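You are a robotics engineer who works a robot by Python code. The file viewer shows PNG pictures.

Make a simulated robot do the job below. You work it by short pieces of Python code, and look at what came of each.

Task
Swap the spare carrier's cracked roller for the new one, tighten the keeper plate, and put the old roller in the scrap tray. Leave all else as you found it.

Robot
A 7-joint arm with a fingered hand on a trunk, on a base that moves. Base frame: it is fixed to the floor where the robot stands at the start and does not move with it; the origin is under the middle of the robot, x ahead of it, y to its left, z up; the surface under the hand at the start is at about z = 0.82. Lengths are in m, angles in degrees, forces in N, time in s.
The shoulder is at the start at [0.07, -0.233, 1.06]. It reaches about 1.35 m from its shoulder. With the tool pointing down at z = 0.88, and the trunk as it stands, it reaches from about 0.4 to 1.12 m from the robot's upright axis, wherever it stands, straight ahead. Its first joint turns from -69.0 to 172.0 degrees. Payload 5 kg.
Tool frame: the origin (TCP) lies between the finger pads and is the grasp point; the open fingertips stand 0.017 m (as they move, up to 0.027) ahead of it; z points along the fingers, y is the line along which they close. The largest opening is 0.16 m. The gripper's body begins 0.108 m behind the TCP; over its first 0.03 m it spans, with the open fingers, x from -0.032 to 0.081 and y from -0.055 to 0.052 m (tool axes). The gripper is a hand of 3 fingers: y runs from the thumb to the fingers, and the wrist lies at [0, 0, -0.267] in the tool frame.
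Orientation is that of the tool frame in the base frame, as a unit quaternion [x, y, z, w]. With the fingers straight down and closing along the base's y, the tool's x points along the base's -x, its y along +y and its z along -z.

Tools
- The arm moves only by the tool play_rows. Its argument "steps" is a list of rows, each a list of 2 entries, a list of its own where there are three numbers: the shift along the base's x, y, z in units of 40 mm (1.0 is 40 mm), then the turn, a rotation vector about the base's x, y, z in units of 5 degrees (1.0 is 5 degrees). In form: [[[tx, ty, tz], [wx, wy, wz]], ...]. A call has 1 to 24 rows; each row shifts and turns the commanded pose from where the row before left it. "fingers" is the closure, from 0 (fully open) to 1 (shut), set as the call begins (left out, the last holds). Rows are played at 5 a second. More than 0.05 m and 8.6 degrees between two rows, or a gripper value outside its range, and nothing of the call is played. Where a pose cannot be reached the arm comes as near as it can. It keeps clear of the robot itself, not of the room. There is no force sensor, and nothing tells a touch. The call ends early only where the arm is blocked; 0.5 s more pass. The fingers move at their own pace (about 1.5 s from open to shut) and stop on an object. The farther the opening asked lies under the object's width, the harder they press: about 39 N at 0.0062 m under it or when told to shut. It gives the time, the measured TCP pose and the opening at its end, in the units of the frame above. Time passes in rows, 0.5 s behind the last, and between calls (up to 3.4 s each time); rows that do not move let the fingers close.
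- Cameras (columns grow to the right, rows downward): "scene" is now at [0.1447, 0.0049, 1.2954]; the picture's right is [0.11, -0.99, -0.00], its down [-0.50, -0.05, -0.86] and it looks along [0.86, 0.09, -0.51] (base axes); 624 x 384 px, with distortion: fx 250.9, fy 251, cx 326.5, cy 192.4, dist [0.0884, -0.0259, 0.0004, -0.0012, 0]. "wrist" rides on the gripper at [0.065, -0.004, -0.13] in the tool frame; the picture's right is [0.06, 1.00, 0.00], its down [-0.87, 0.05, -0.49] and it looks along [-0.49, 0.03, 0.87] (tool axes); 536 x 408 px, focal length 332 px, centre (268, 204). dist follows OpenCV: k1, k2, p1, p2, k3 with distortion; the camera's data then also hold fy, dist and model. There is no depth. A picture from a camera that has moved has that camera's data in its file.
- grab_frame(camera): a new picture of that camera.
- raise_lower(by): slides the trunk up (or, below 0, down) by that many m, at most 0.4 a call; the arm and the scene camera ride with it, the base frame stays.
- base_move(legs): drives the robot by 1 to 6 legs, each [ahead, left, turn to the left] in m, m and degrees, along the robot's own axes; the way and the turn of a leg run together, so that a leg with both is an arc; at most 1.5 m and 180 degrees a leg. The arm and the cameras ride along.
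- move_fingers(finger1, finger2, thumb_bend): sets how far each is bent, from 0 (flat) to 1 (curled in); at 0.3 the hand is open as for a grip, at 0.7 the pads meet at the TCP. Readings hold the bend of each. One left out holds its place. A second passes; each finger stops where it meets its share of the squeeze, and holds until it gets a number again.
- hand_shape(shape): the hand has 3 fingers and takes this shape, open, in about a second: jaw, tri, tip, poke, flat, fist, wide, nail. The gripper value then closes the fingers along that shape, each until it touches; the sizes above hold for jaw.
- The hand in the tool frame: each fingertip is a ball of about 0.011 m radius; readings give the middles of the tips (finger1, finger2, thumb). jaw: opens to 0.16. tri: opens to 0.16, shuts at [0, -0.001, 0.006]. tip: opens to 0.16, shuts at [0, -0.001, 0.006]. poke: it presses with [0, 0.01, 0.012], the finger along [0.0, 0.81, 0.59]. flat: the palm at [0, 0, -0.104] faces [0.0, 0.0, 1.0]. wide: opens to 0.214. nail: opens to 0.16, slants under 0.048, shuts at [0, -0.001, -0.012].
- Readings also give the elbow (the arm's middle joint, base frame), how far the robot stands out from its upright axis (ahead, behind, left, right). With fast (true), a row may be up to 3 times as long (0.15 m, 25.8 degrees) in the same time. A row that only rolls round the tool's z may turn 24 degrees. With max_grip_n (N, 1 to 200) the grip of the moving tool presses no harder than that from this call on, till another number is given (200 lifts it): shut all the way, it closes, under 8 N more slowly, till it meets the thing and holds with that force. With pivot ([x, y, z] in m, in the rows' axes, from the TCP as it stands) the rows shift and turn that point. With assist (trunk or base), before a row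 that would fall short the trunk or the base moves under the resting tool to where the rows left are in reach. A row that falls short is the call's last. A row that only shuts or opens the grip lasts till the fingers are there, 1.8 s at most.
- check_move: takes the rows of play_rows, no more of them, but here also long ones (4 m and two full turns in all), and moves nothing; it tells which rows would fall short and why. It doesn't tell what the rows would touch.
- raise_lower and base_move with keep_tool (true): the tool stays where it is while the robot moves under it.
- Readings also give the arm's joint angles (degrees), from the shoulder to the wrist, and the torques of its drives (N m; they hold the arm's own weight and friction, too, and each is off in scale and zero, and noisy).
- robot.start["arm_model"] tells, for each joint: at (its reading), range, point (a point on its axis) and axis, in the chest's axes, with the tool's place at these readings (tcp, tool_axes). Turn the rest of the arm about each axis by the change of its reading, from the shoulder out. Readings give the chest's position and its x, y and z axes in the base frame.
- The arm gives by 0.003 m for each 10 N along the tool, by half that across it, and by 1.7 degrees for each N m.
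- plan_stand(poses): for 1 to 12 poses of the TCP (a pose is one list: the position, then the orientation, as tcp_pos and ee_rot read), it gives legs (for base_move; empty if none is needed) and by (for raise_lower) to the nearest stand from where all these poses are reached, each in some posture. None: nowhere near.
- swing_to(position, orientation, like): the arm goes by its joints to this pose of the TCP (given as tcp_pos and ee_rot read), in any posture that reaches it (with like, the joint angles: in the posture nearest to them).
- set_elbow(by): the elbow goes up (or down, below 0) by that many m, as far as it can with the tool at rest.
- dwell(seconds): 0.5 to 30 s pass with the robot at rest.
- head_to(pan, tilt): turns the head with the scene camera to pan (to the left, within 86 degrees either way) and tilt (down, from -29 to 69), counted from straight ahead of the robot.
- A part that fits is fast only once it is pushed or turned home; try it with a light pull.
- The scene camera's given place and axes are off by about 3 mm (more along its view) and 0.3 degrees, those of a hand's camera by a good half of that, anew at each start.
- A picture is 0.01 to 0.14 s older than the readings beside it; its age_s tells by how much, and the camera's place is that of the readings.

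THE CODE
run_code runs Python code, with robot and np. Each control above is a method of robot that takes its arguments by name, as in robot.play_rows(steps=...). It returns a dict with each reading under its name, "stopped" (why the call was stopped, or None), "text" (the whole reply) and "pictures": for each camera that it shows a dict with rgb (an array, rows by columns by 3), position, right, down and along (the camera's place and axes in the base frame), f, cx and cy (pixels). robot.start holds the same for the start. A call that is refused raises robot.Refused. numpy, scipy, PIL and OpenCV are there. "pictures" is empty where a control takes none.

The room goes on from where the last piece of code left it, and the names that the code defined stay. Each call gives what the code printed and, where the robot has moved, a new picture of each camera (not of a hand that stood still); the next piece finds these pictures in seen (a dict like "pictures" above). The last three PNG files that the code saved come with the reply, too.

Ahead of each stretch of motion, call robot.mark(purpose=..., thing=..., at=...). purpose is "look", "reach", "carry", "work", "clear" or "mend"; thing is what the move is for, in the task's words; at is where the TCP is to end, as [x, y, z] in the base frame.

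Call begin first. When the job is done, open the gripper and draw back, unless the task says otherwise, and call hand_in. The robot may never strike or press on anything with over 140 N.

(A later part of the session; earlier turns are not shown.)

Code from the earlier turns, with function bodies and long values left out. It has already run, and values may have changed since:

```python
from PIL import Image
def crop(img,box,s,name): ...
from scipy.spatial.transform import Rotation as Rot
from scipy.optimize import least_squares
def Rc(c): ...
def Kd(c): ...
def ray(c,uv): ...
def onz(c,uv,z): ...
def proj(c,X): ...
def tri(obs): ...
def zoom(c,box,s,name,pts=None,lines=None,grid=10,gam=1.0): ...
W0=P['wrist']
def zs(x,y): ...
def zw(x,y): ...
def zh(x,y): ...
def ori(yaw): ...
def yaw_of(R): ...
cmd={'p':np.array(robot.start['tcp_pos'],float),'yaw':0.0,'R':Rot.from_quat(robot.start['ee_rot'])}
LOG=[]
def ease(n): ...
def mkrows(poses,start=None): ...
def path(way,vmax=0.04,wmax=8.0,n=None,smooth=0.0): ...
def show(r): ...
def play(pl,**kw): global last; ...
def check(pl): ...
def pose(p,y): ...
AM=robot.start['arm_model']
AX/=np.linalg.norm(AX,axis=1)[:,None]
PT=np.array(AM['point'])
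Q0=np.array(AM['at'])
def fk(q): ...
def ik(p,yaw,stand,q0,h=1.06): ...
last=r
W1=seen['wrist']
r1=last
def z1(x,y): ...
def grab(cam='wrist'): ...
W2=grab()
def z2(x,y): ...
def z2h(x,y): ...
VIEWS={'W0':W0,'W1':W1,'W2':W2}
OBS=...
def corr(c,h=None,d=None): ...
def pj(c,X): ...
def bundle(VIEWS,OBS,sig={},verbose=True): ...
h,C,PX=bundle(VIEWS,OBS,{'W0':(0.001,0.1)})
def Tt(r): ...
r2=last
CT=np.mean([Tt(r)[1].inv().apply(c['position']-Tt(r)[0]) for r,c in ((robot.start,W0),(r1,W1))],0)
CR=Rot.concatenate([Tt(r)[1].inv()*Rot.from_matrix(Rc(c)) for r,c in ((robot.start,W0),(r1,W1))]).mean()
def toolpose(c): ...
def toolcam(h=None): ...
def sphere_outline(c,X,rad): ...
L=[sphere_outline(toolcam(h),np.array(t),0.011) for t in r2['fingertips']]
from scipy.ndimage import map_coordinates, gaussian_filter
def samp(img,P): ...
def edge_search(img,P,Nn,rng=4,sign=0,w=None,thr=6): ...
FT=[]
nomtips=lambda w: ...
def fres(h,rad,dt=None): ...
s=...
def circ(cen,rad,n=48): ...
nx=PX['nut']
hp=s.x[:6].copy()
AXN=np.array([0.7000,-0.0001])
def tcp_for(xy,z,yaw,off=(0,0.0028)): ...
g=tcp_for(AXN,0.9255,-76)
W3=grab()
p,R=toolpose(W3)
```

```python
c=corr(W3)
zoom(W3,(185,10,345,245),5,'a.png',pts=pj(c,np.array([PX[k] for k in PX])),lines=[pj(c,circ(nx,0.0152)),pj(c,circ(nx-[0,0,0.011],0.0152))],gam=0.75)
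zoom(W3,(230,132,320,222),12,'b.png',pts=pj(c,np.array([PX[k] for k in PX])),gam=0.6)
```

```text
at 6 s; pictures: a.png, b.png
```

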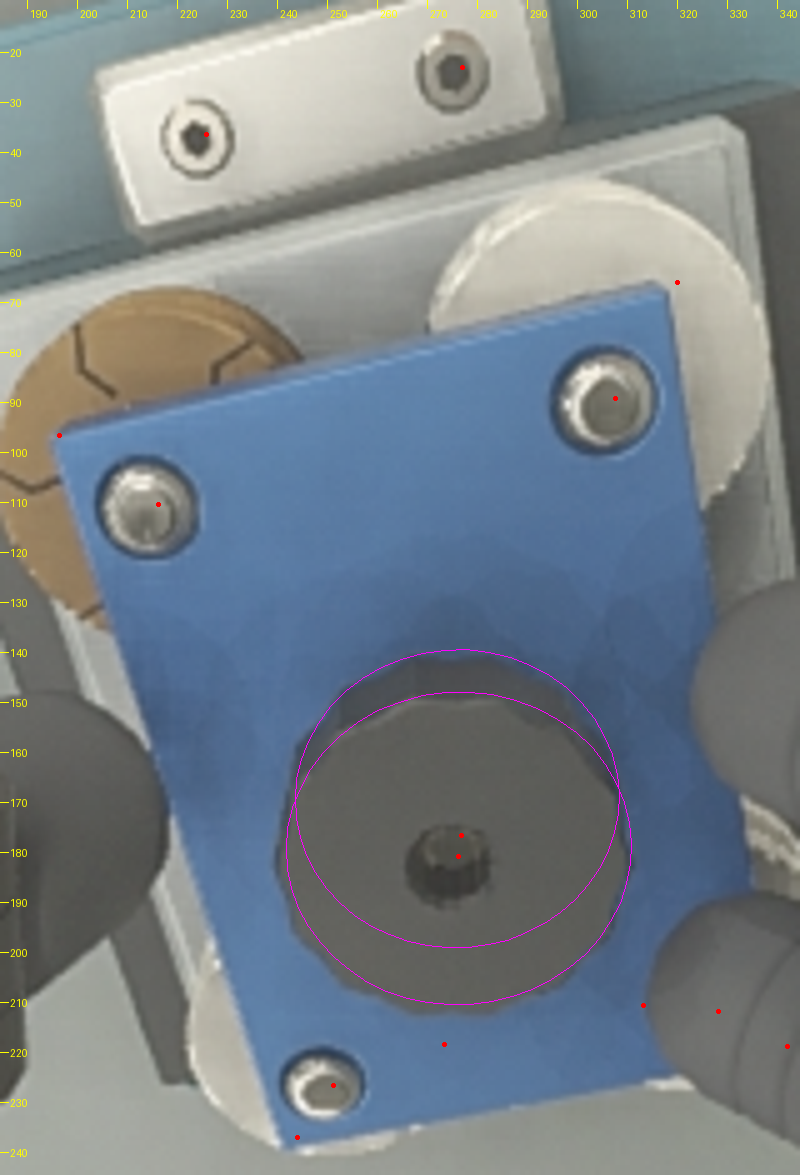

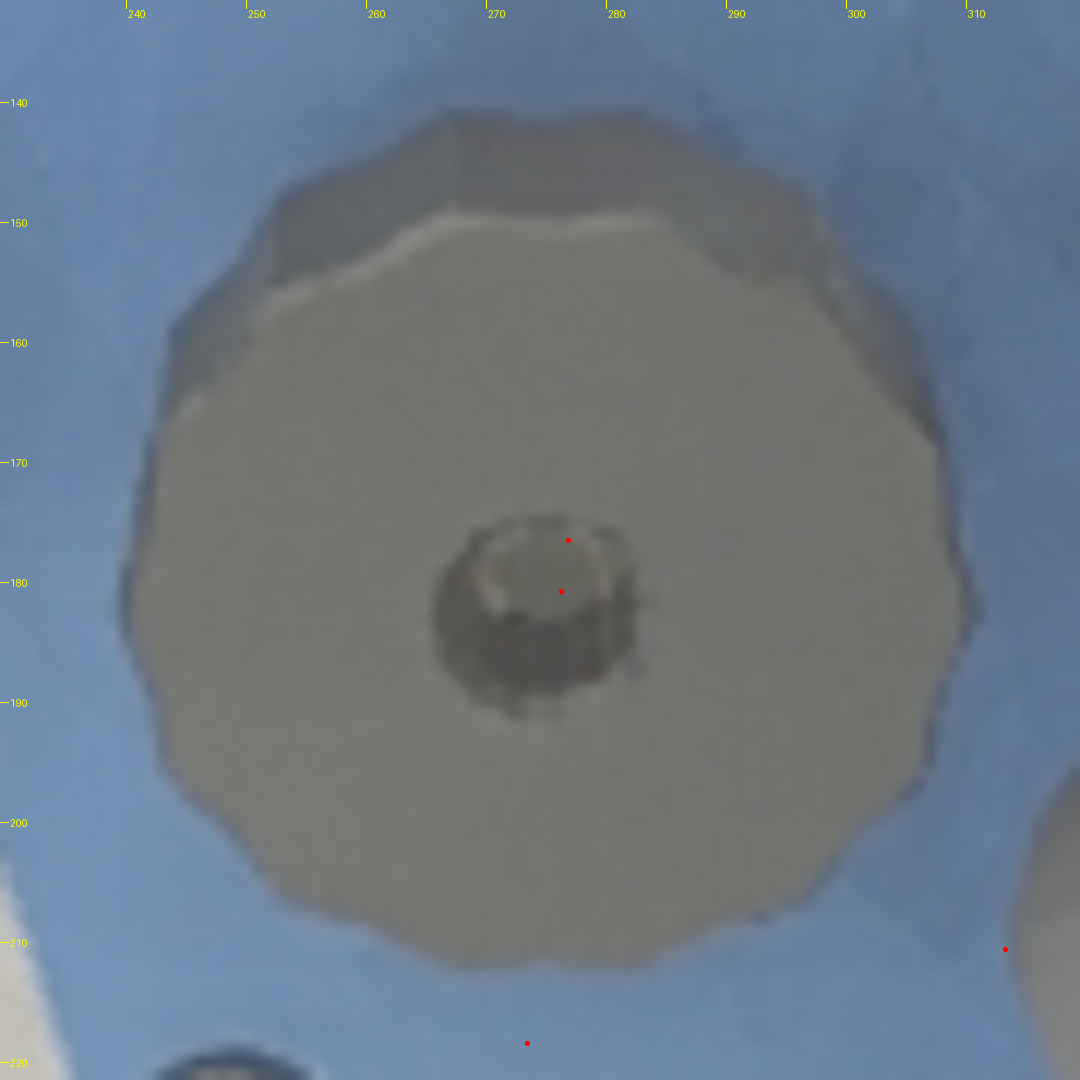

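```python
def z3(x,y): return np.array((185+x/5-.5,10+y/5-.5))
def z3b(x,y): return np.array((230+x/12-.5,132+y/12-.5))
VIEWS['W3']=W3
for k,uv in dict(pinCr=z3(151,515),pinFL=z3(608,406),pinNR=z3(326,1091),cCr=z3(51,441),cFL=z3(667,291),cNR=z3(283,1149),sL1=z3(197,139),sL2=z3(452,73),nut=z3b(536,614),stud=z3b(546,572)).items(): OBS[k]['W3']=uv
def bundle2(VIEWS,OBS,sig={},verbose=True):
    vs=list(VIEWS);ks=list(OBS)
    X0=np.array([tri([(VIEWS[v],np.array(uv)) for v,uv in OBS[k].items()])[0] for k in ks])
    def un(x): return x[:6],x[6:14],x[14:32].reshape(-1,3),x[32:32+6*len(vs)].reshape(-1,6),x[32+6*len(vs):].reshape(-1,3)
    def f(x):
        h,e,dt,D,X=un(x);C={v:corr(VIEWS[v],h,D[i]) for i,v in enumerate(vs)}
        res=[h[:3]/0.002,h[3:]/np.radians(0.2),np.concatenate(fres(h,e[:2],dt))/0.0004,dt.ravel()/0.0004,e[2:]/0.001]
        for i,v in enumerate(vs):
            s=sig.get(v,(0.0006,0.1));res+= [D[i,:3]/s[0],D[i,3:]/np.radians(s[1])]
        for j,k in enumerate(ks):
            for v,uv in OBS[k].items(): res.append((pj(C[v],X[j])[0]-uv)/0.3)
        for grp in ('pin','c','s','H'):
            z=np.array([X[j,2] for j,k in enumerate(ks) if k.startswith(grp) and k!='stud'])
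            res.append((z-z.mean())/0.0003)
        return np.concatenate(res)
    s=least_squares(f,np.r_[np.zeros(6),0.0102,0.0115,np.zeros(24+6*len(vs)),X0.ravel()],x_scale=1e-3,loss='soft_l1',f_scale=2)
    h,e,dt,D,X=un(s.x);sd=np.sqrt(np.diag(np.linalg.inv(s.jac.T@s.jac)));sh,_,_,sD,sX=un(sd)
    C={v:corr(VIEWS[v],h,D[i]) for i,v in enumerate(vs)}
    if verbose:
        print('cost',s.cost,'HE mm',h[:3]*1e3,'deg',np.degrees(h[3:]),'sd',sh[:3]*1e3,np.degrees(sh[3:]),e[:2])
        for i,v in enumerate(vs): print(v,np.round(D[i,:3]*1e3,2),np.round(np.degrees(D[i,3:]),3))
        for j,k in enumerate(ks): print(k,X[j],'sd',np.round(sX[j]*1e3,1),{v:np.round(pj(C[v],X[j])[0]-uv,1).tolist() for v,uv in OBS[k].items()})
    return h,C,dict(zip(ks,X))
HE,C,PX=bundle2(VIEWS,OBS,{'W0':(0.001,0.12)})
def truetool(c):   # c: corrected camera
    tc=toolcam(HE);R=Rot.from_matrix(Rc(c)@Rc(tc).T);return c['position']-R.apply(tc['position']),R
for v in C:
    p,R=truetool(C[v]);print(v,p,yaw_of(R),np.degrees(R.apply([0,0,1])[:2]),'nut in tool',R.inv().apply(PX['nut']-p)*1e3)
```

```text
cost 36.82254156972519 HE mm [-0.8447  1.9238  0.6061] deg [-0.1615  0.0715  0.1986] sd [0.4725 0.4331 0.4932] [0.1427 0.1248 0.117 ] [0.0102 0.0116]
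W0 [ 0.39  0.15 -0.25] [ 0.03   0.011 -0.   ]
W1 [-0.32  0.13  0.11] [ 0.013  0.04  -0.021]
W2 [-0.01 -0.34  0.22] [-0.052 -0.023 -0.009]
W3 [ 0.19  0.15 -0.25] [-0.001 -0.062  0.025]
pinCr [0.6655 0.016  0.9072] sd [0.5 0.5 1.1] {'W0': [-0.0, 0.2], 'W1': [-0.1, 0.2], 'W2': [0.0, 0.2], 'W3': [-0.3, -0.2]}
pinNR [ 0.6978 -0.0389  0.9072] sd [0.5 0.5 1.1] {'W0': [-0.1, 0.3], 'W1': [0.1, 0.0], 'W2': [0.0, -0.3], 'W3': [-0.1, 0.2]}
pinFR [ 0.7339 -0.0176  0.9073] sd [0.6 0.5 1.1] {'W0': [-0.1, 0.2], 'W1': [0.1, -0.3], 'W2': [0.1, -0.0]}
pinFL [0.7014 0.0373 0.9072] sd [0.5 0.5 1.1] {'W1': [-0.3, 0.2], 'W2': [-0.0, -0.1], 'W3': [-0.1, -0.0]}
cCr [0.6556 0.0192 0.9058] sd [0.5 0.5 1.1] {'W0': [-0.3, -0.7], 'W1': [0.1, 0.0], 'W2': [0.3, -0.0], 'W3': [0.0, 0.1]}
cNR [ 0.6959 -0.0489  0.9052] sd [0.5 0.6 1.1] {'W0': [0.7, 0.2], 'W1': [-0.2, -0.4], 'W2': [-0.4, 0.0], 'W3': [0.4, -0.0]}
cFR [ 0.7433 -0.0205  0.9054] sd [0.6 0.5 1.1] {'W0': [-0.1, 0.2], 'W1': [0.2, 0.1], 'W2': [-0.2, -0.0]}
cFL [0.7032 0.0473 0.9054] sd [0.5 0.5 1.1] {'W1': [0.2, 0.2], 'W2': [-0.1, -0.1], 'W3': [0.0, 0.1]}
nut [ 0.6991 -0.0007  0.9255] sd [0.5 0.5 1.1] {'W1': [0.1, -0.0], 'W2': [-0.0, 0.0], 'W3': [0.1, 0.0]}
stud [ 0.6995 -0.0008  0.9213] sd [0.5 0.5 1.2] {'W1': [0.1, -0.2], 'W2': [0.2, 0.5], 'W3': [-0.1, -0.2]}
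sL1 [0.6576 0.0426 0.86  ] sd [0.6 0.5 1.4] {'W1': [0.1, -0.1], 'W2': [0.0, -0.1], 'W3': [0.1, 0.1]}
sL2 [0.6816 0.0567 0.86  ] sd [0.6 0.6 1.5] {'W1': [-0.0, -0.1], 'W2': [-0.1, -0.1], 'W3': [0.2, 0.0]}
sR1 [ 0.7172 -0.0585  0.8599] sd [0.6 0.6 1.4] {'W0': [0.0, -0.1], 'W1': [-0.1, 0.1]}
sR2 [ 0.7414 -0.0442  0.8599] sd [0.7 0.6 1.4] {'W0': [0.1, -0.1], 'W1': [-0.1, 0.1]}
H1n [ 0.8506 -0.11    0.8299] sd [1.1 0.8 1.7] {'W0': [-0.1, -0.7], 'W2': [0.3, 0.2]}
H1f [ 0.9102 -0.0744  0.8297] sd [1.3 0.8 1.8] {'W0': [0.2, 0.3], 'W2': [-0.2, 0.0]}
H2n [ 0.869  -0.1407  0.83  ] sd [1.3 1.  1.8] {'W0': [-0.4, -0.7], 'W2': [0.5, -0.0]}
H2f [ 0.9285 -0.1054  0.8297] sd [1.4 0.9 1.8] {'W0': [0.3, 0.4], 'W2': [-0.3, 0.0]}
W0 [ 0.664  -0.2014  1.0876] -0.025284266487343384 [-0.1148  0.1851] nut in tool [-35.2846 200.1642 162.754 ]
W1 [0.6931 0.0115 1.0886] 17.94869292009696 [-0.1686  0.0663] nut in tool [ -2.3285 -13.794  163.0649]
W2 [0.6962 0.0005 0.986 ] -55.041118431758264 [-0.1037 -0.144 ] nut in tool [-2.624   1.8576 60.5168]
W3 [ 0.6965 -0.0009  0.927 ] -75.82638137323882 [-0.3175 -0.0341] nut in tool [-0.427   2.5604  1.5112]
at 6 s; pictures: none, as the robot has not moved
```

```python
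cmd['p']=np.array([0.6965,-0.0009,0.927])
AXN=np.array([0.6995,-0.0008]);OFF=np.array([0,0.0029,0])
Z=[[0,0,0],[0,0,0]]
def roll(deg,dz=0.0,step=20,pre=0,**kw):
    global last
    n=1
    while np.diff(np.r_[0,ease(n)]).max()*abs(deg)>step: n+=1
    d=np.diff(np.r_[0,ease(n)])
    piv=cmd['R'].apply(OFF);cen=cmd['p']+piv
    rows=[Z]*pre+[[[0,0,float(dz*k/0.04)],[0,0,float(deg*k/5)]] for k in d]
    r=robot.play_rows(steps=rows,pivot=piv.tolist(),**kw)
    cmd['yaw']+=deg;cmd['R']=ori(cmd['yaw']);cmd['p']=cen+[0,0,dz]-cmd['R'].apply(OFF)
    last=r;LOG.append(r);show(r)
    if r['stopped']:print(r['text'])
    return r
robot.mark(purpose='work',thing="keeper plate's thumb nut",at=[0.6995,-0.0008,0.927])
r=roll(32,step=8.5,pre=1,fingers=1.0)
W4=grab()
```

```text
t 8.8 stop None tcp [ 0.6976 -0.001   0.9257] err mm [ 0.3  1.3 -1.3] yaw -43.69 (cmd -44.00) tilt [-0.15 -0.06] w 0.0219
  tips [[0.0152, 0.0189, 0.0042], [-0.015, 0.0213, 0.0057], [0.0001, -0.0208, 0.004]] bend [0.66, 0.65, 0.65]
  q [137.0, 37.5, -125.6, 117.6, -70.0, 29.8, 135.5] tau [40.98, -11.46, 15.43, -11.13, 0.05, -0.8, 0.44] chest [0.0035, -0.0034, 1.0596]
at 9 s; pictures: scene, wrist
```

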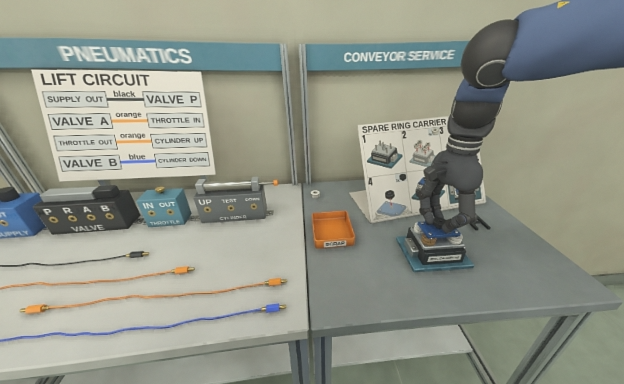

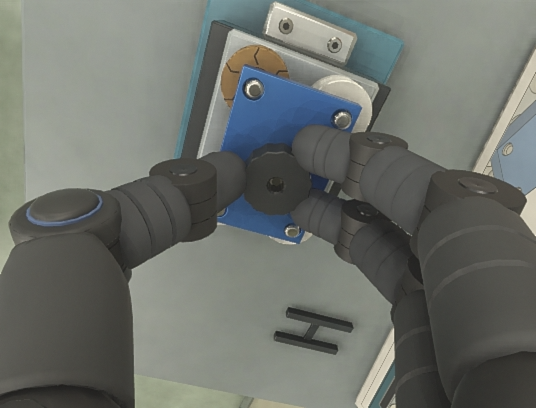

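```python
c=corr(W4)
zoom(W4,(230,132,320,222),12,'b.png',pts=pj(c,np.array([PX[k] for k in PX])),gam=0.6)
zoom(W4,(190,10,380,250),5,'a.png',pts=pj(c,np.array([PX[k] for k in PX])),gam=0.75)
p,R=truetool(c);print(p,yaw_of(R))
```

```text
[ 0.6966 -0.0023  0.9268] -43.70946007380298
at 9 s; pictures: b.png, a.png
```

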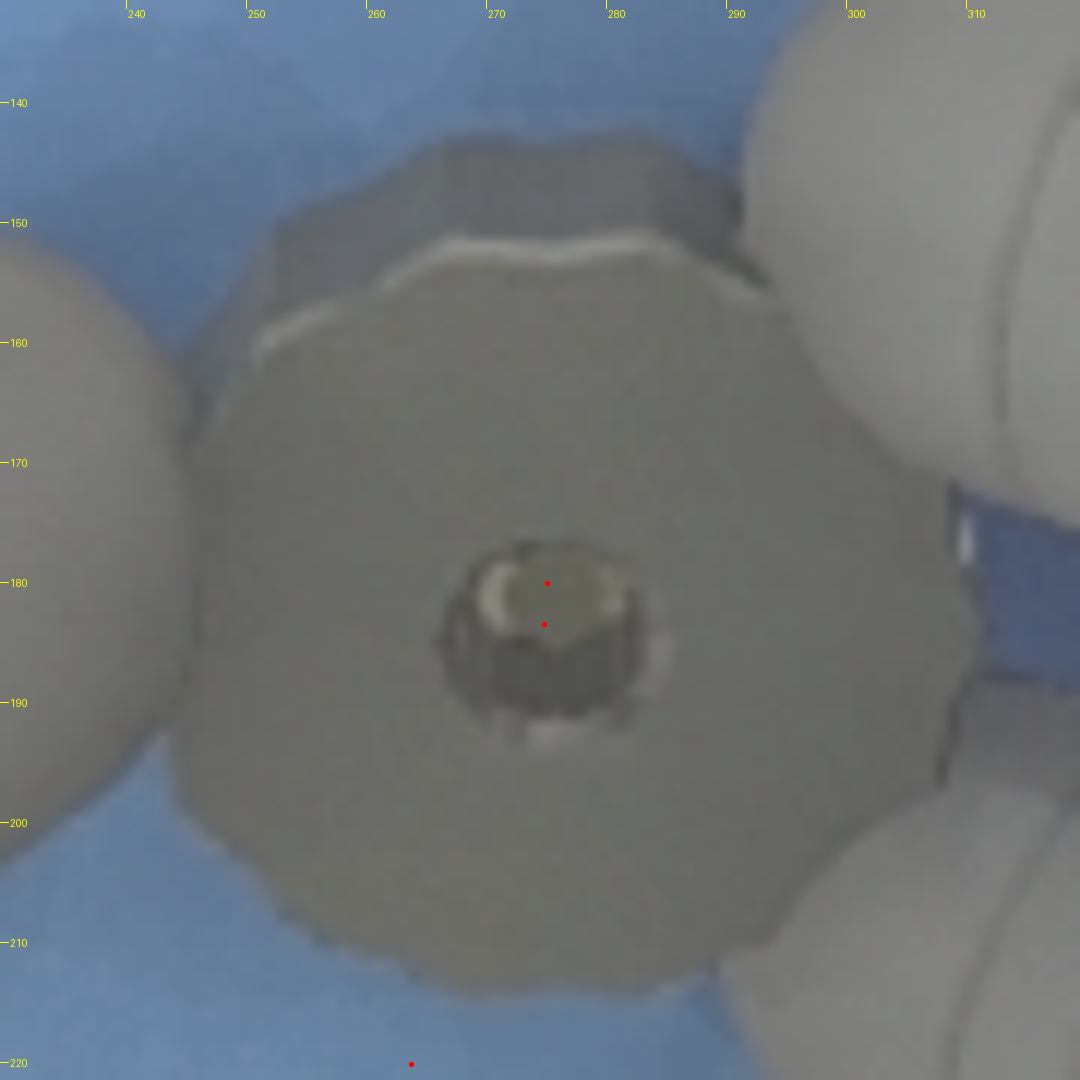

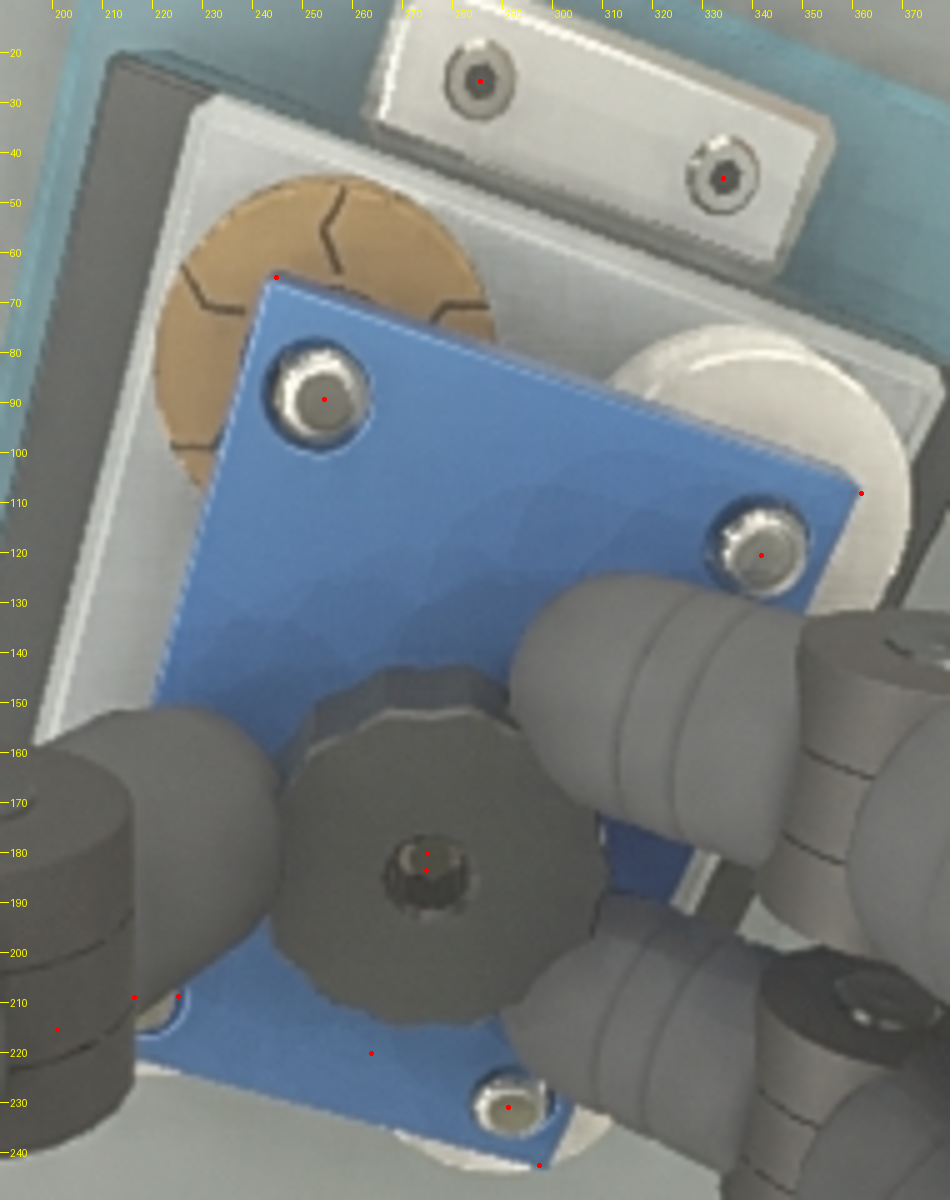

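```python
try:
    r=roll(150,dz=0.0,step=20)
except robot.Refused as e:
    print('refused',e)
W5=grab();c=corr(W5);p,R=truetool(c);print(p,yaw_of(R))
zoom(W5,(230,132,320,222),12,'b.png',pts=pj(c,np.array([PX[k] for k in PX])),gam=0.6)
zoom(W5,(180,10,380,250),5,'a.png',pts=pj(c,np.array([PX[k] for k in PX])),gam=0.75)
```

```text
t 11.2 stop None tcp [0.7034 0.0002 0.9249] err mm [ 1.3 -0.4 -2.1] yaw 105.94 (cmd 106.00) tilt [-0.07 -0.09] w 0.022
  tips [[0.0152, 0.0189, 0.0042], [-0.015, 0.0213, 0.0057], [0.0001, -0.0208, 0.004]] bend [0.66, 0.65, 0.65]
  q [139.4, 35.8, -129.4, 117.1, -66.7, 30.8, -14.1] tau [38.53, -13.01, 15.88, -7.72, 1.62, 0.92, 0.19] chest [0.0056, -0.0022, 1.0595]
[ 0.7034 -0.0011  0.926 ] 105.91952205802203
at 11 s; pictures: scene, wrist, b.png, a.png
```

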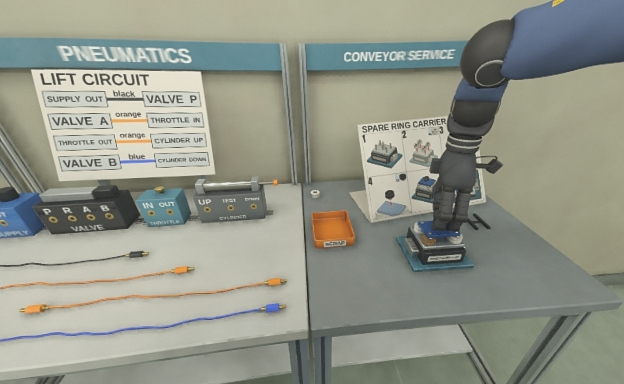

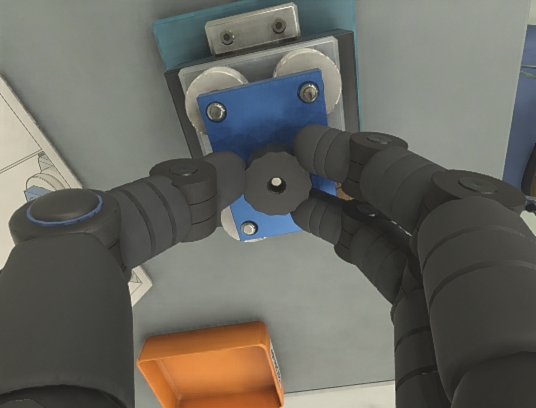

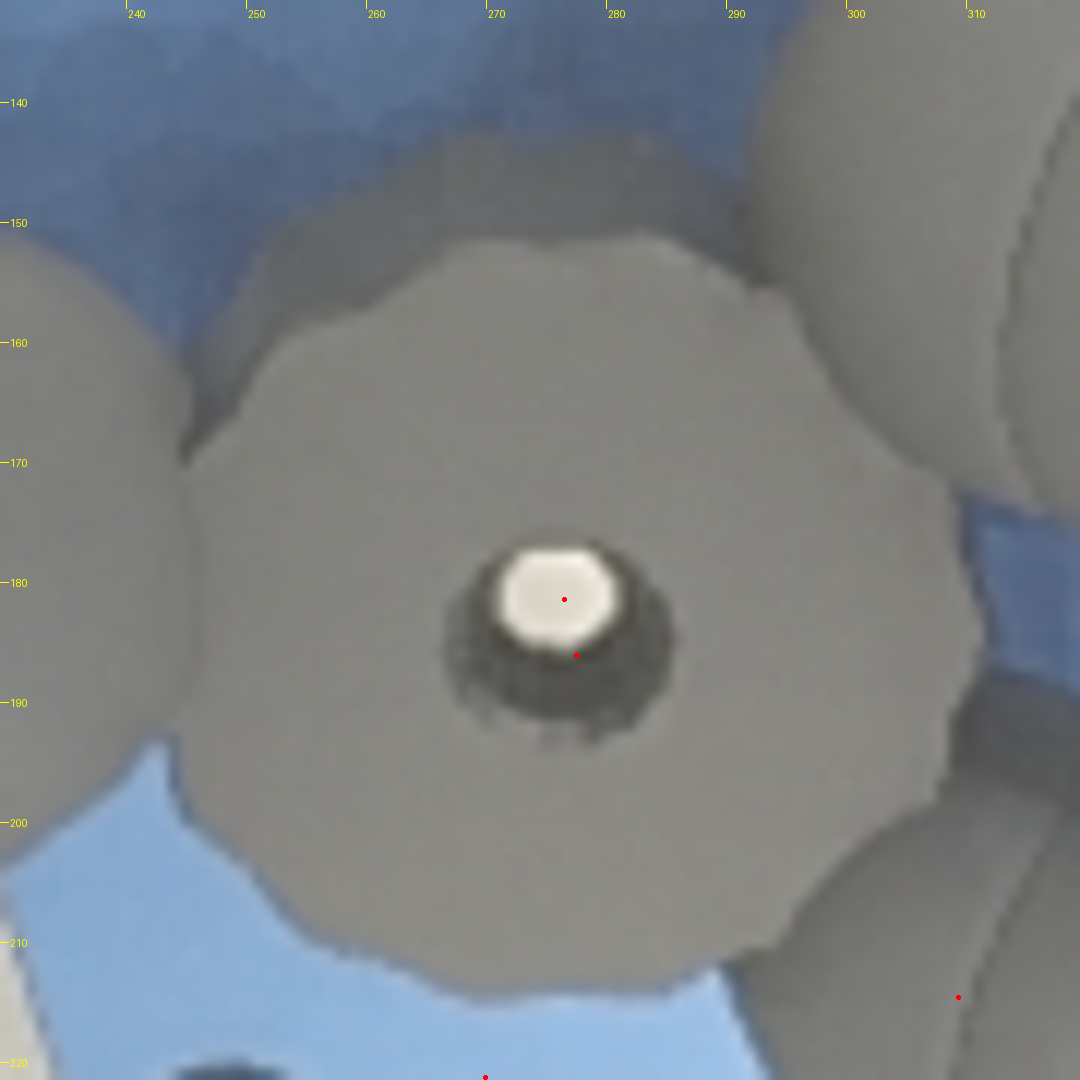

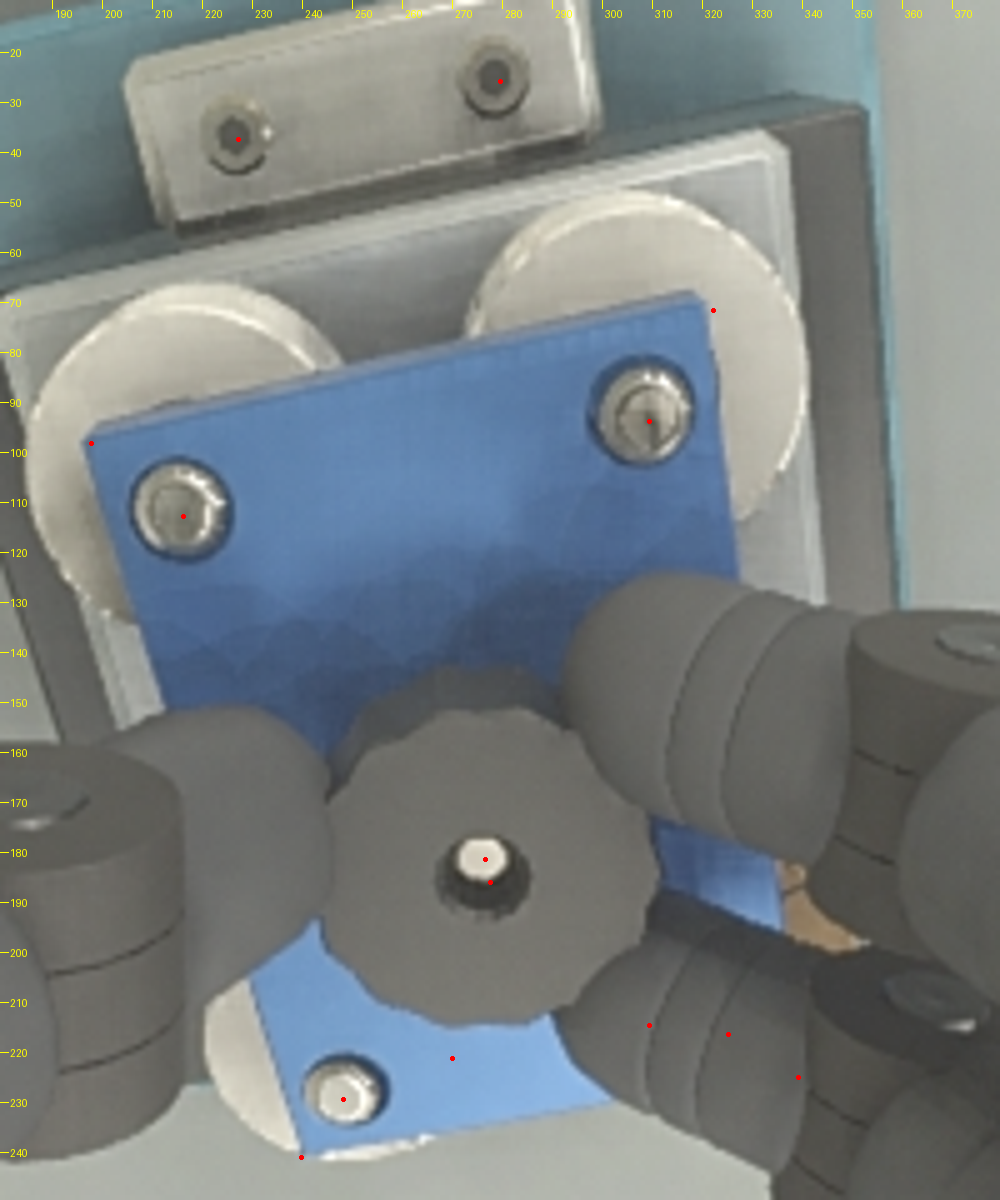

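```python
def z4(x,y): return np.array((190+x/5-.5,10+y/5-.5))
def z5(x,y): return np.array((180+x/5-.5,10+y/5-.5))
VIEWS['W4']=W4;VIEWS['W5']=W5
for k,uv in dict(pinCr=z4(324,402),pinFL=z4(762,556),pinFR=z4(510,1111),sL1=z4(480,81),sL2=z4(725,178),stud=z3b(551,600)).items(): OBS[k]['W4']=uv
for k,uv in dict(pinFR=z5(181,514),pinNR=z5(645,419),pinFL=z5(345,1098),sR2=z5(233,134),sR1=z5(494,76),stud=z3b(557,596)).items(): OBS[k]['W5']=uv
HE,C,PX=bundle2(VIEWS,OBS,{'W0':(0.001,0.12)})
for v in C:
    p,R=truetool(C[v]);print(v,p,yaw_of(R),np.degrees(R.apply([0,0,1])[:2]),'stud in tool',R.inv().apply(PX['stud']-p)*1e3)
def jac(r):
    q=np.array(r['joint angles']);Rch=np.array(r['chest axes']).T
    R=np.eye(3);t=np.zeros(3);A=[];Pp=[]
    for i in range(7):
        A.append(R@AX[i]);Pp.append(R@PT[i]+t)
        Ri=Rot.from_rotvec(AX[i]*np.radians(q[i]-Q0[i])).as_matrix();t=t+R@(PT[i]-Ri@PT[i]);R=R@Ri
    p=R@np.array(AM['tcp'])+t
    return np.array([np.r_[Rch@np.cross(A[i],p-Pp[i]),Rch@A[i]] for i in range(7)])
print(jac(last))
for r in LOG: 
    J=jac(r);print(r['time'],np.linalg.solve(J[4:6,:2],np.array(r['joint torques'][4:6])-0.07),r['joint torques'])
```

```text
cost 42.633914487174074 HE mm [-0.7928  1.6771  0.6515] deg [-0.2596  0.0671  0.1957] sd [0.4025 0.3879 0.4766] [0.1231 0.1111 0.114 ] [0.0102 0.0116]
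W0 [ 0.34  0.23 -0.11] [0.025 0.017 0.002]
W1 [-0.38  0.09  0.14] [-0.017  0.041  0.027]
W2 [ 0.   -0.34  0.33] [-0.048 -0.027  0.035]
W3 [ 0.27  0.05 -0.05] [ 0.02  -0.061  0.066]
W4 [ 0.07  0.03 -0.64] [-0.015 -0.028 -0.056]
W5 [-0.09  0.08  0.2 ] [ 0.028  0.037 -0.074]
pinCr [0.6657 0.016  0.9075] sd [0.3 0.4 0.8] {'W0': [-0.0, 0.1], 'W1': [-0.1, 0.2], 'W2': [0.0, 0.2], 'W3': [-0.3, -0.2], 'W4': [0.0, -0.1]}
pinNR [ 0.6981 -0.0388  0.9075] sd [0.4 0.4 0.8] {'W0': [-0.0, 0.3], 'W1': [0.1, 0.1], 'W2': [0.1, -0.3], 'W3': [-0.0, 0.1], 'W5': [0.2, -0.1]}
pinFR [ 0.734  -0.0176  0.9076] sd [0.4 0.4 0.8] {'W0': [-0.0, 0.1], 'W1': [0.1, -0.3], 'W2': [0.1, -0.1], 'W4': [-0.1, 0.0], 'W5': [-0.1, -0.0]}
pinFL [0.7014 0.0372 0.9076] sd [0.4 0.4 0.8] {'W1': [-0.2, 0.1], 'W2': [-0.2, -0.2], 'W3': [-0.4, -0.1], 'W4': [0.2, 0.1], 'W5': [-0.3, -0.0]}
cCr [0.6558 0.0192 0.906 ] sd [0.4 0.4 0.9] {'W0': [-0.2, -0.7], 'W1': [0.1, 0.0], 'W2': [0.3, -0.0], 'W3': [0.0, 0.1]}
cNR [ 0.6961 -0.0489  0.9055] sd [0.4 0.4 0.9] {'W0': [0.7, 0.2], 'W1': [-0.3, -0.4], 'W2': [-0.4, 0.1], 'W3': [0.5, -0.1]}
cFR [ 0.7435 -0.0205  0.9057] sd [0.4 0.4 0.9] {'W0': [-0.1, 0.2], 'W1': [0.2, 0.1], 'W2': [-0.2, -0.0]}
cFL [0.7033 0.0473 0.9057] sd [0.4 0.4 0.9] {'W1': [0.2, 0.2], 'W2': [-0.1, -0.1], 'W3': [0.1, 0.1]}
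nut [ 0.6992 -0.0007  0.9257] sd [0.4 0.4 1. ] {'W1': [0.1, -0.0], 'W2': [-0.1, 0.0], 'W3': [0.1, -0.0]}
stud [ 0.6997 -0.0008  0.9217] sd [0.3 0.3 0.8] {'W1': [0.1, -0.0], 'W2': [0.2, 0.7], 'W3': [0.0, 0.0], 'W4': [-0.1, -0.3], 'W5': [0.0, 0.0]}
sL1 [0.6578 0.0425 0.8602] sd [0.4 0.4 1.2] {'W1': [0.1, -0.2], 'W2': [-0.0, -0.1], 'W3': [0.0, 0.0], 'W4': [0.1, 0.1]}
sL2 [0.6817 0.0566 0.8602] sd [0.4 0.4 1.2] {'W1': [-0.0, -0.2], 'W2': [-0.0, -0.1], 'W3': [0.2, -0.1], 'W4': [-0.1, 0.1]}
sR1 [ 0.7177 -0.0585  0.8601] sd [0.4 0.4 1.1] {'W0': [-0.0, -0.0], 'W1': [-0.1, 0.3], 'W5': [0.1, 0.0]}
sR2 [ 0.7418 -0.0443  0.8601] sd [0.5 0.4 1.1] {'W0': [-0.0, -0.0], 'W1': [-0.2, 0.1], 'W5': [0.0, 0.1]}
H1n [ 0.8509 -0.1099  0.8304] sd [1.  0.7 1.4] {'W0': [-0.1, -0.7], 'W2': [0.3, 0.2]}
H1f [ 0.9104 -0.0744  0.8303] sd [1.1 0.7 1.5] {'W0': [0.2, 0.2], 'W2': [-0.2, 0.0]}
H2n [ 0.8692 -0.1406  0.8306] sd [1.1 0.8 1.5] {'W0': [-0.4, -0.7], 'W2': [0.5, -0.0]}
H2f [ 0.9288 -0.1054  0.8302] sd [1.3 0.8 1.5] {'W0': [0.3, 0.3], 'W2': [-0.3, 0.1]}
W0 [ 0.664  -0.2013  1.0878] -0.022723937387127448 [-0.1206  0.1799] stud in tool [-35.9655 200.0325 166.6063]
W1 [0.693  0.0114 1.0886] 17.996223870220152 [-0.1699  0.0366] stud in tool [ -2.9923 -13.933  166.8275]
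W2 [0.6962 0.0005 0.9861] -54.996862591745945 [-0.1001 -0.1398] stud in tool [-3.0101  2.2355 64.3668]
W3 [ 0.6966 -0.001   0.9272] -75.78532480289232 [-0.3178 -0.0132] stud in tool [-0.5697  3.0321  5.4287]
W4 [ 0.6967 -0.0024  0.9262] -43.76556505980768 [-0.1173  0.0189] stud in tool [-1.08    3.1971  4.4209]
W5 [ 0.7033 -0.0009  0.9263] 105.84531198344253 [-0.0999 -0.0591] stud in tool [-1.125   3.4867  4.5602]
[[ 0.124   0.0397  0.5953  0.3076 -0.9515 -0.0006]
 [ 0.1016 -0.2706  0.0155  0.7221  0.2339 -0.651 ]
 [-0.0734  0.4335  0.3594  0.6825 -0.3944  0.6153]
 [-0.4899 -0.1075 -0.251  -0.4864  0.3832  0.7852]
 [-0.0103  0.3231 -0.0012  0.8561  0.0293  0.5161]
 [-0.2666 -0.0085 -0.0012 -0.0318  0.9995 -0.0038]
 [ 0.      0.0001 -0.      0.0048 -0.0036 -1.    ]]
4.8 [-0.2266 -0.0921] [39.3, -11.68, 14.76, -10.18, 0.04, 0.13, 0.14]
6.4 [0.2953 0.2211] [40.71, -11.92, 15.91, -8.41, 0.14, -0.01, 0.12]
8.8 [3.2625 0.0348] [40.98, -11.46, 15.43, -11.13, 0.05, -0.8, 0.44]
11.2 [-3.3383  4.6908] [38.53, -13.01, 15.88, -7.72, 1.62, 0.92, 0.19]
at 11 s; pictures: none, as the robot has not moved
```

```python
def roll(deg,d=(0,0,0),step=20,pre=0,**kw):
    global last
    n=1
    while np.diff(np.r_[0,ease(n)]).max()*abs(deg)>step: n+=1
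    ks=np.diff(np.r_[0,ease(n)]);d=np.array(d,float)
    piv=cmd['R'].apply(OFF);cen=cmd['p']+piv
    rows=[Z]*pre+[[(d*k/0.04).tolist(),[0,0,float(deg*k/5)]] for k in ks]
    r=robot.play_rows(steps=rows,pivot=piv.tolist(),**kw)
    cmd['yaw']+=deg;cmd['R']=ori(cmd['yaw']);cmd['p']=cen+d-cmd['R'].apply(OFF)
    last=r;LOG.append(r);show(r);print('  Fxy',fxy(r))
    if r['stopped']:print(r['text'])
    return r
def fxy(r): return np.round(np.linalg.solve(jac(r)[4:6,:2],np.array(r['joint torques'][4:6])-0.07),1)
e=np.array([-0.001,0.0004,0]);OFF=OFF+e
d=-cmd['R'].apply(e)+[0,0,0.002]
try: r=roll(150,d=d,step=20)
except robot.Refused as ex: print('refused',ex)
W6=grab();c=corr(W6);p,R=truetool(c);print(p,yaw_of(R))
zoom(W6,(230,132,320,222),12,'b.png',pts=pj(c,np.array([PX[k] for k in PX])),gam=0.6)
zoom(W6,(180,10,380,250),5,'a.png',pts=pj(c,np.array([PX[k] for k in PX])),gam=0.75)
```

```text
t 13.5 stop None tcp [0.6964 0.002  0.9261] err mm [ 0.   0.4 -2.9] yaw -103.97 (cmd 256.00) tilt [ 0.07 -0.09] w 0.0216
  tips [[0.0147, 0.0194, 0.0057], [-0.015, 0.0213, 0.0057], [0.0001, -0.0208, 0.004]] bend [0.66, 0.65, 0.65]
  q [139.5, 35.8, -129.0, 117.8, -66.7, 30.7, -163.4] tau [41.19, -11.26, 15.86, -9.97, -0.14, 0.14, 0.23] chest [0.0049, -0.0019, 1.0597]
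  Fxy [-0.2 -0.7]
[0.6968 0.0009 0.9269] -104.0956684724152
at 13 s; pictures: scene, wrist, b.png, a.png
```

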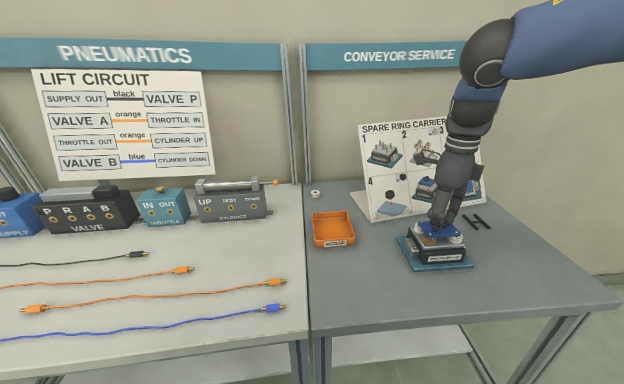

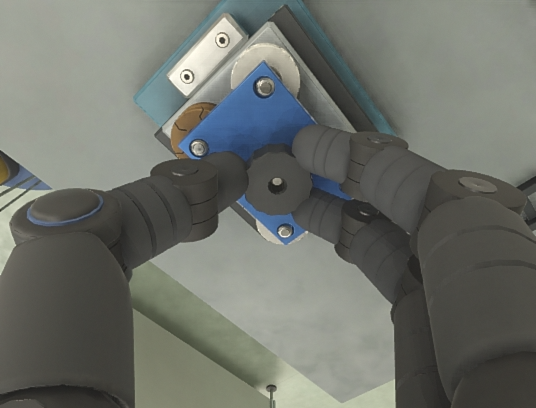

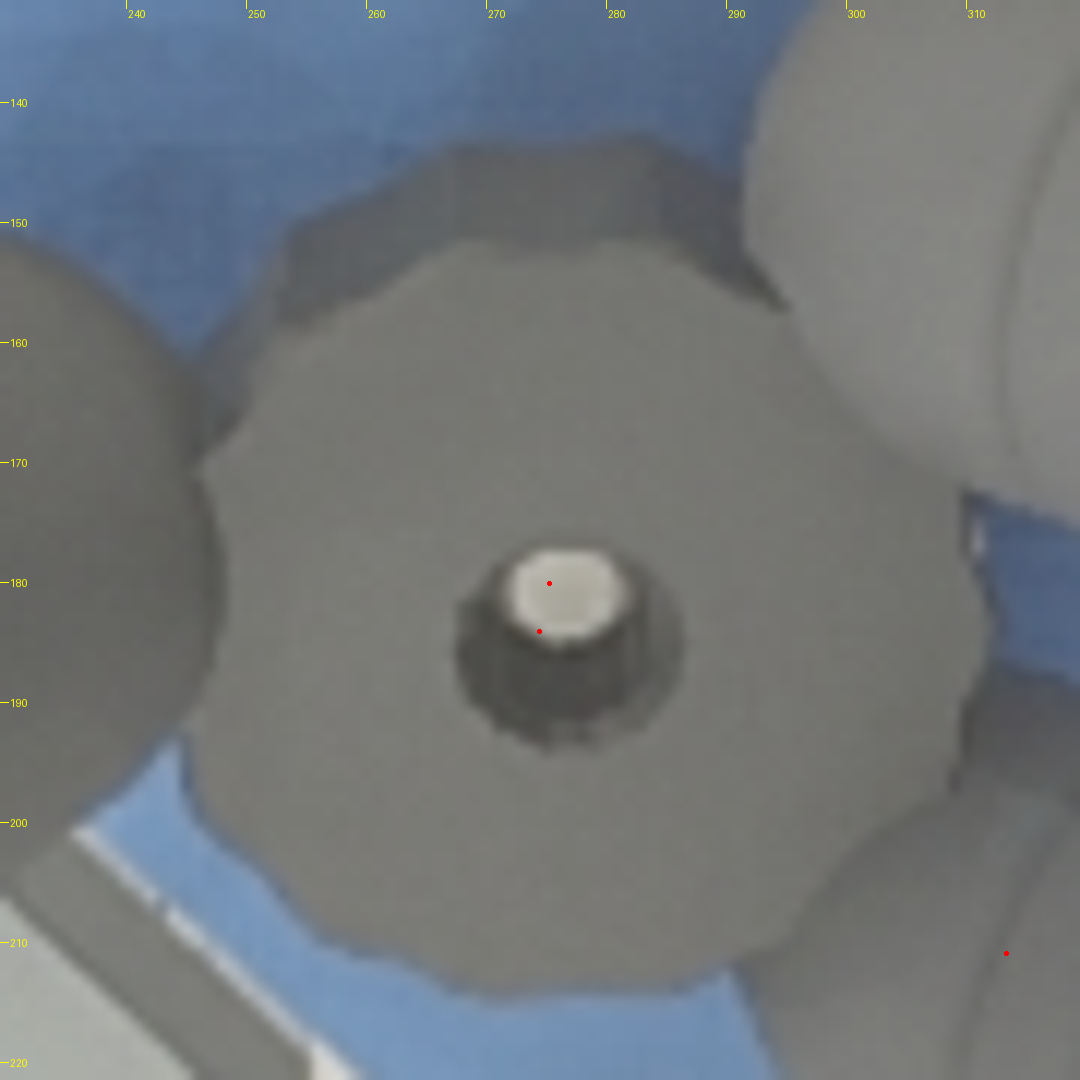

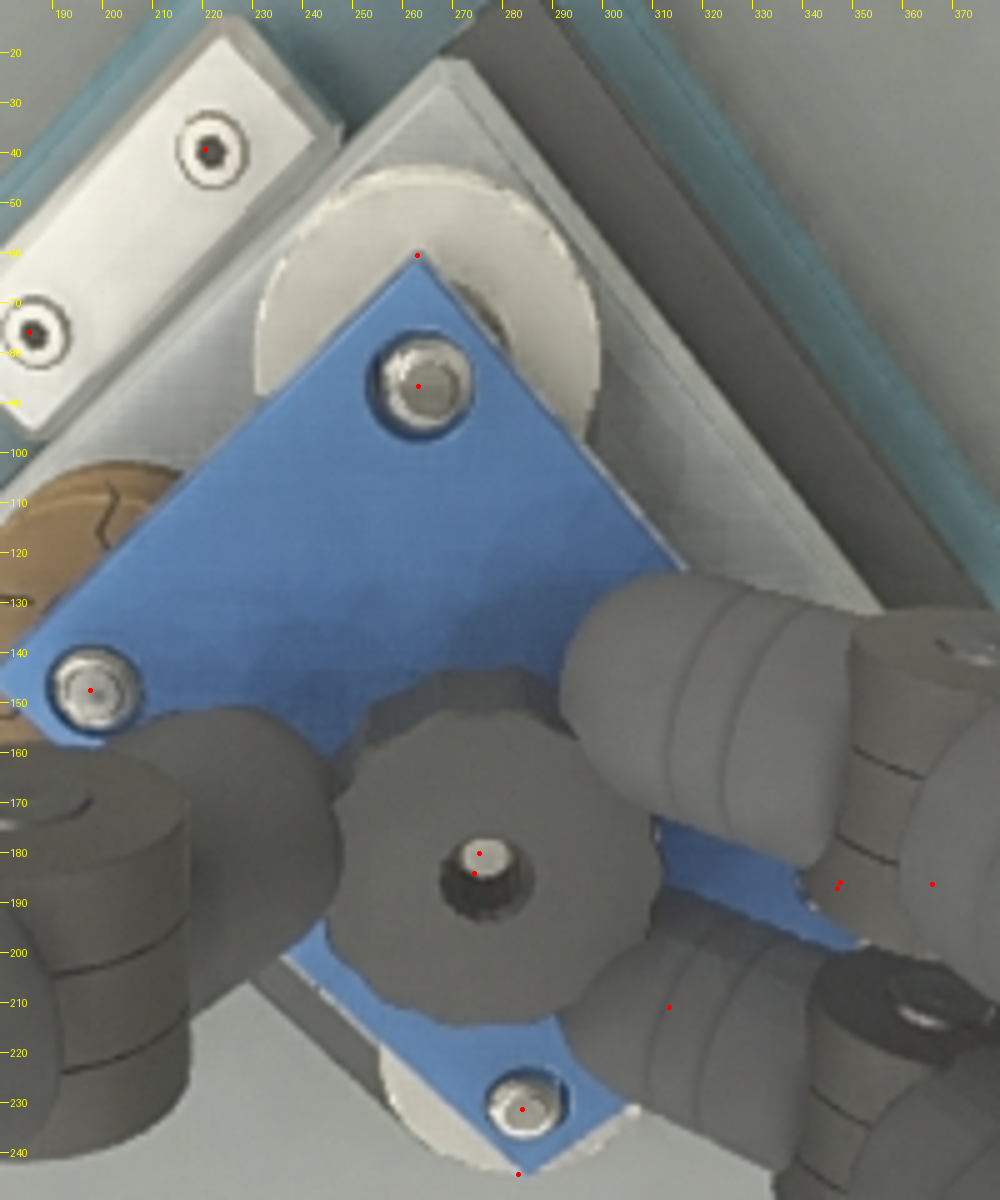

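```python
def pnp(c0,obs,sp=0.0008,sr=0.1,pts=None):
    pts=PX if pts is None else pts
    ks=list(obs);X=np.array([pts[k] for k in ks]);U=np.array([obs[k] for k in ks])
    s=least_squares(lambda d:np.r_[(pj(corr(c0,HE,d),X)-U).ravel()/0.25,d[:3]/sp,d[3:]/np.radians(sr)],np.zeros(6),x_scale=1e-3,loss='soft_l1',f_scale=2)
    c=corr(c0,HE,s.x);p,R=truetool(c)
    print('pnp d',np.round(s.x[:3]*1e3,2),np.round(np.degrees(s.x[3:]),2),'res',np.round(np.abs(pj(c,X)-U).max(),2),'tool',p,'yaw %.2f'%yaw_of(R),np.round(np.degrees(R.apply([0,0,1])[:2]),2),'stud in tool',np.round(R.inv().apply(PX['stud']-p)*1e3,2))
    return c
c6=pnp(W6,dict(pinCr=z5(96,694),pinFL=z5(426,386),pinFR=z5(528,1110),sL1=z5(35,333),sL2=z5(211,151),stud=z3b(567,593)))
```

```text
pnp d [-0.64  0.29 -0.4 ] [0.02 0.01 0.19] res 63.62 tool [0.6963 0.0012 0.9265] yaw -103.91 [ 0.06 -0.15] stud in tool [-1.12  3.71  4.75]
at 13 s; pictures: none, as the robot has not moved
```

```python
o6=dict(pinCr=z5(96,694),pinFL=z5(426,386),pinNR=z5(528,1110),sL1=z5(35,333),sL2=z5(211,151),stud=z3b(567,593))
c6=pnp(W6,o6)
for v in ('W3','W4','W5'): pnp(VIEWS[v],{k:OBS[k][v] for k in OBS if v in OBS[k] and k[0] in 'ps'})
ims=[Image.fromarray((255*(w['rgb']/255.)**0.6).astype(np.uint8)).crop((262,170,290,198)).resize((420,420),Image.BICUBIC) for w in (W3,W4,W5,W6)]
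o=Image.new('RGB',(840,840));[o.paste(im,((i%2)*420,(i//2)*420)) for i,im in enumerate(ims)];o.save('a.png')
```

```text
pnp d [-0.57  0.21 -0.34] [-0.01  0.01 -0.02] res 0.41 tool [0.6962 0.0011 0.9266] yaw -104.12 [ 0.06 -0.18] stud in tool [-0.96  3.84  4.84]
pnp d [0.2  0.14 0.01] [-0.01 -0.08  0.03] res 0.32 tool [ 0.6966 -0.001   0.9273] yaw -75.82 [-0.3  -0.04] stud in tool [-0.61  3.09  5.52]
pnp d [ 0.07  0.05 -0.7 ] [-0.02 -0.03 -0.07] res 0.27 tool [ 0.6967 -0.0024  0.9261] yaw -43.78 [-0.11  0.01] stud in tool [-1.07  3.2   4.37]
pnp d [-0.1   0.06  0.21] [ 0.03  0.04 -0.09] res 0.31 tool [ 0.7033 -0.0009  0.9263] yaw 105.83 [-0.1  -0.05] stud in tool [-1.13  3.49  4.58]
at 13 s; pictures: a.png
```

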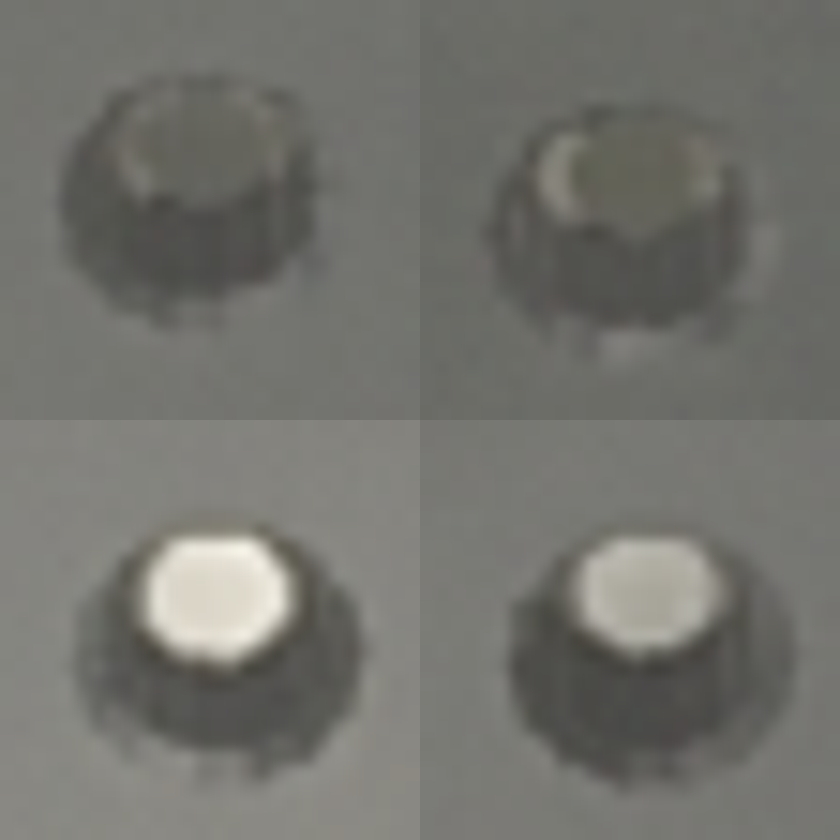

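```python
OFF=np.array([-0.0008,0.0033,0])
robot.mark(purpose='work',thing="keeper plate's thumb nut",at=[0.6995,-0.0008,0.927])
r=roll(-332,d=(0,0,-0.0015),step=23.5,pre=1,fingers=0.76)
W7=grab()
r=roll(334,d=(0,0,0.003),step=23.5,pre=1,fingers=1.0)
W8=grab();c=corr(W8);p,R=truetool(c);print(p,yaw_of(R))
ims=[Image.fromarray((255*(w['rgb']/255.)**0.6).astype(np.uint8)).crop((230,132,320,222)).resize((540,540),Image.BICUBIC) for w in (W3,W6,W7,W8)]
o=Image.new('RGB',(1080,1080));[o.paste(im,((i%2)*540,(i//2)*540)) for i,im in enumerate(ims)];o.save('b.png')
zoom(W8,(170,10,380,250),5,'a.png',pts=pj(c,np.array([PX[k] for k in PX])),gam=0.75)
```

```text
t 18.5 stop None tcp [0.6959 0.0008 0.9262] err mm [-0.1  0.8 -1.3] yaw -76.19 (cmd -76.00) tilt [-0.32 -0.04] w 0.0385
  tips [[0.0147, 0.0302, 0.0059], [-0.0145, 0.0301, 0.0071], [-0.0001, -0.031, 0.0038]] bend [0.6, 0.6, 0.6]
  q [133.7, 38.8, -120.3, 117.0, -74.7, 29.1, 167.1] tau [40.18, -11.81, 16.04, -8.44, 0.02, 0.04, 0.07] chest [0.0053, -0.0038, 1.0576]
  Fxy [ 0.1 -0.2]
t 23.5 stop None tcp [0.6973 0.0028 0.9258] err mm [ 1.   1.3 -4.7] yaw -101.86 (cmd 258.00) tilt [ 0.07 -0.09] w 0.0232
  tips [[0.0155, 0.018, 0.0055], [-0.0147, 0.0216, 0.0056], [0.0003, -0.0207, 0.0024]] bend [0.67, 0.65, 0.64]
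  q [142.8, 33.6, -134.1, 118.3, -61.4, 31.8, -164.3] tau [42.32, -10.74, 15.32, -9.4, -1.01, 0.97, 0.17] chest [0.0062, -0.0014, 1.0611]
  Fxy [-3.1 -3.6]
[0.6962 0.0026 0.9275] -101.866270753218
at 23 s; pictures: scene, wrist, b.png, a.png
```

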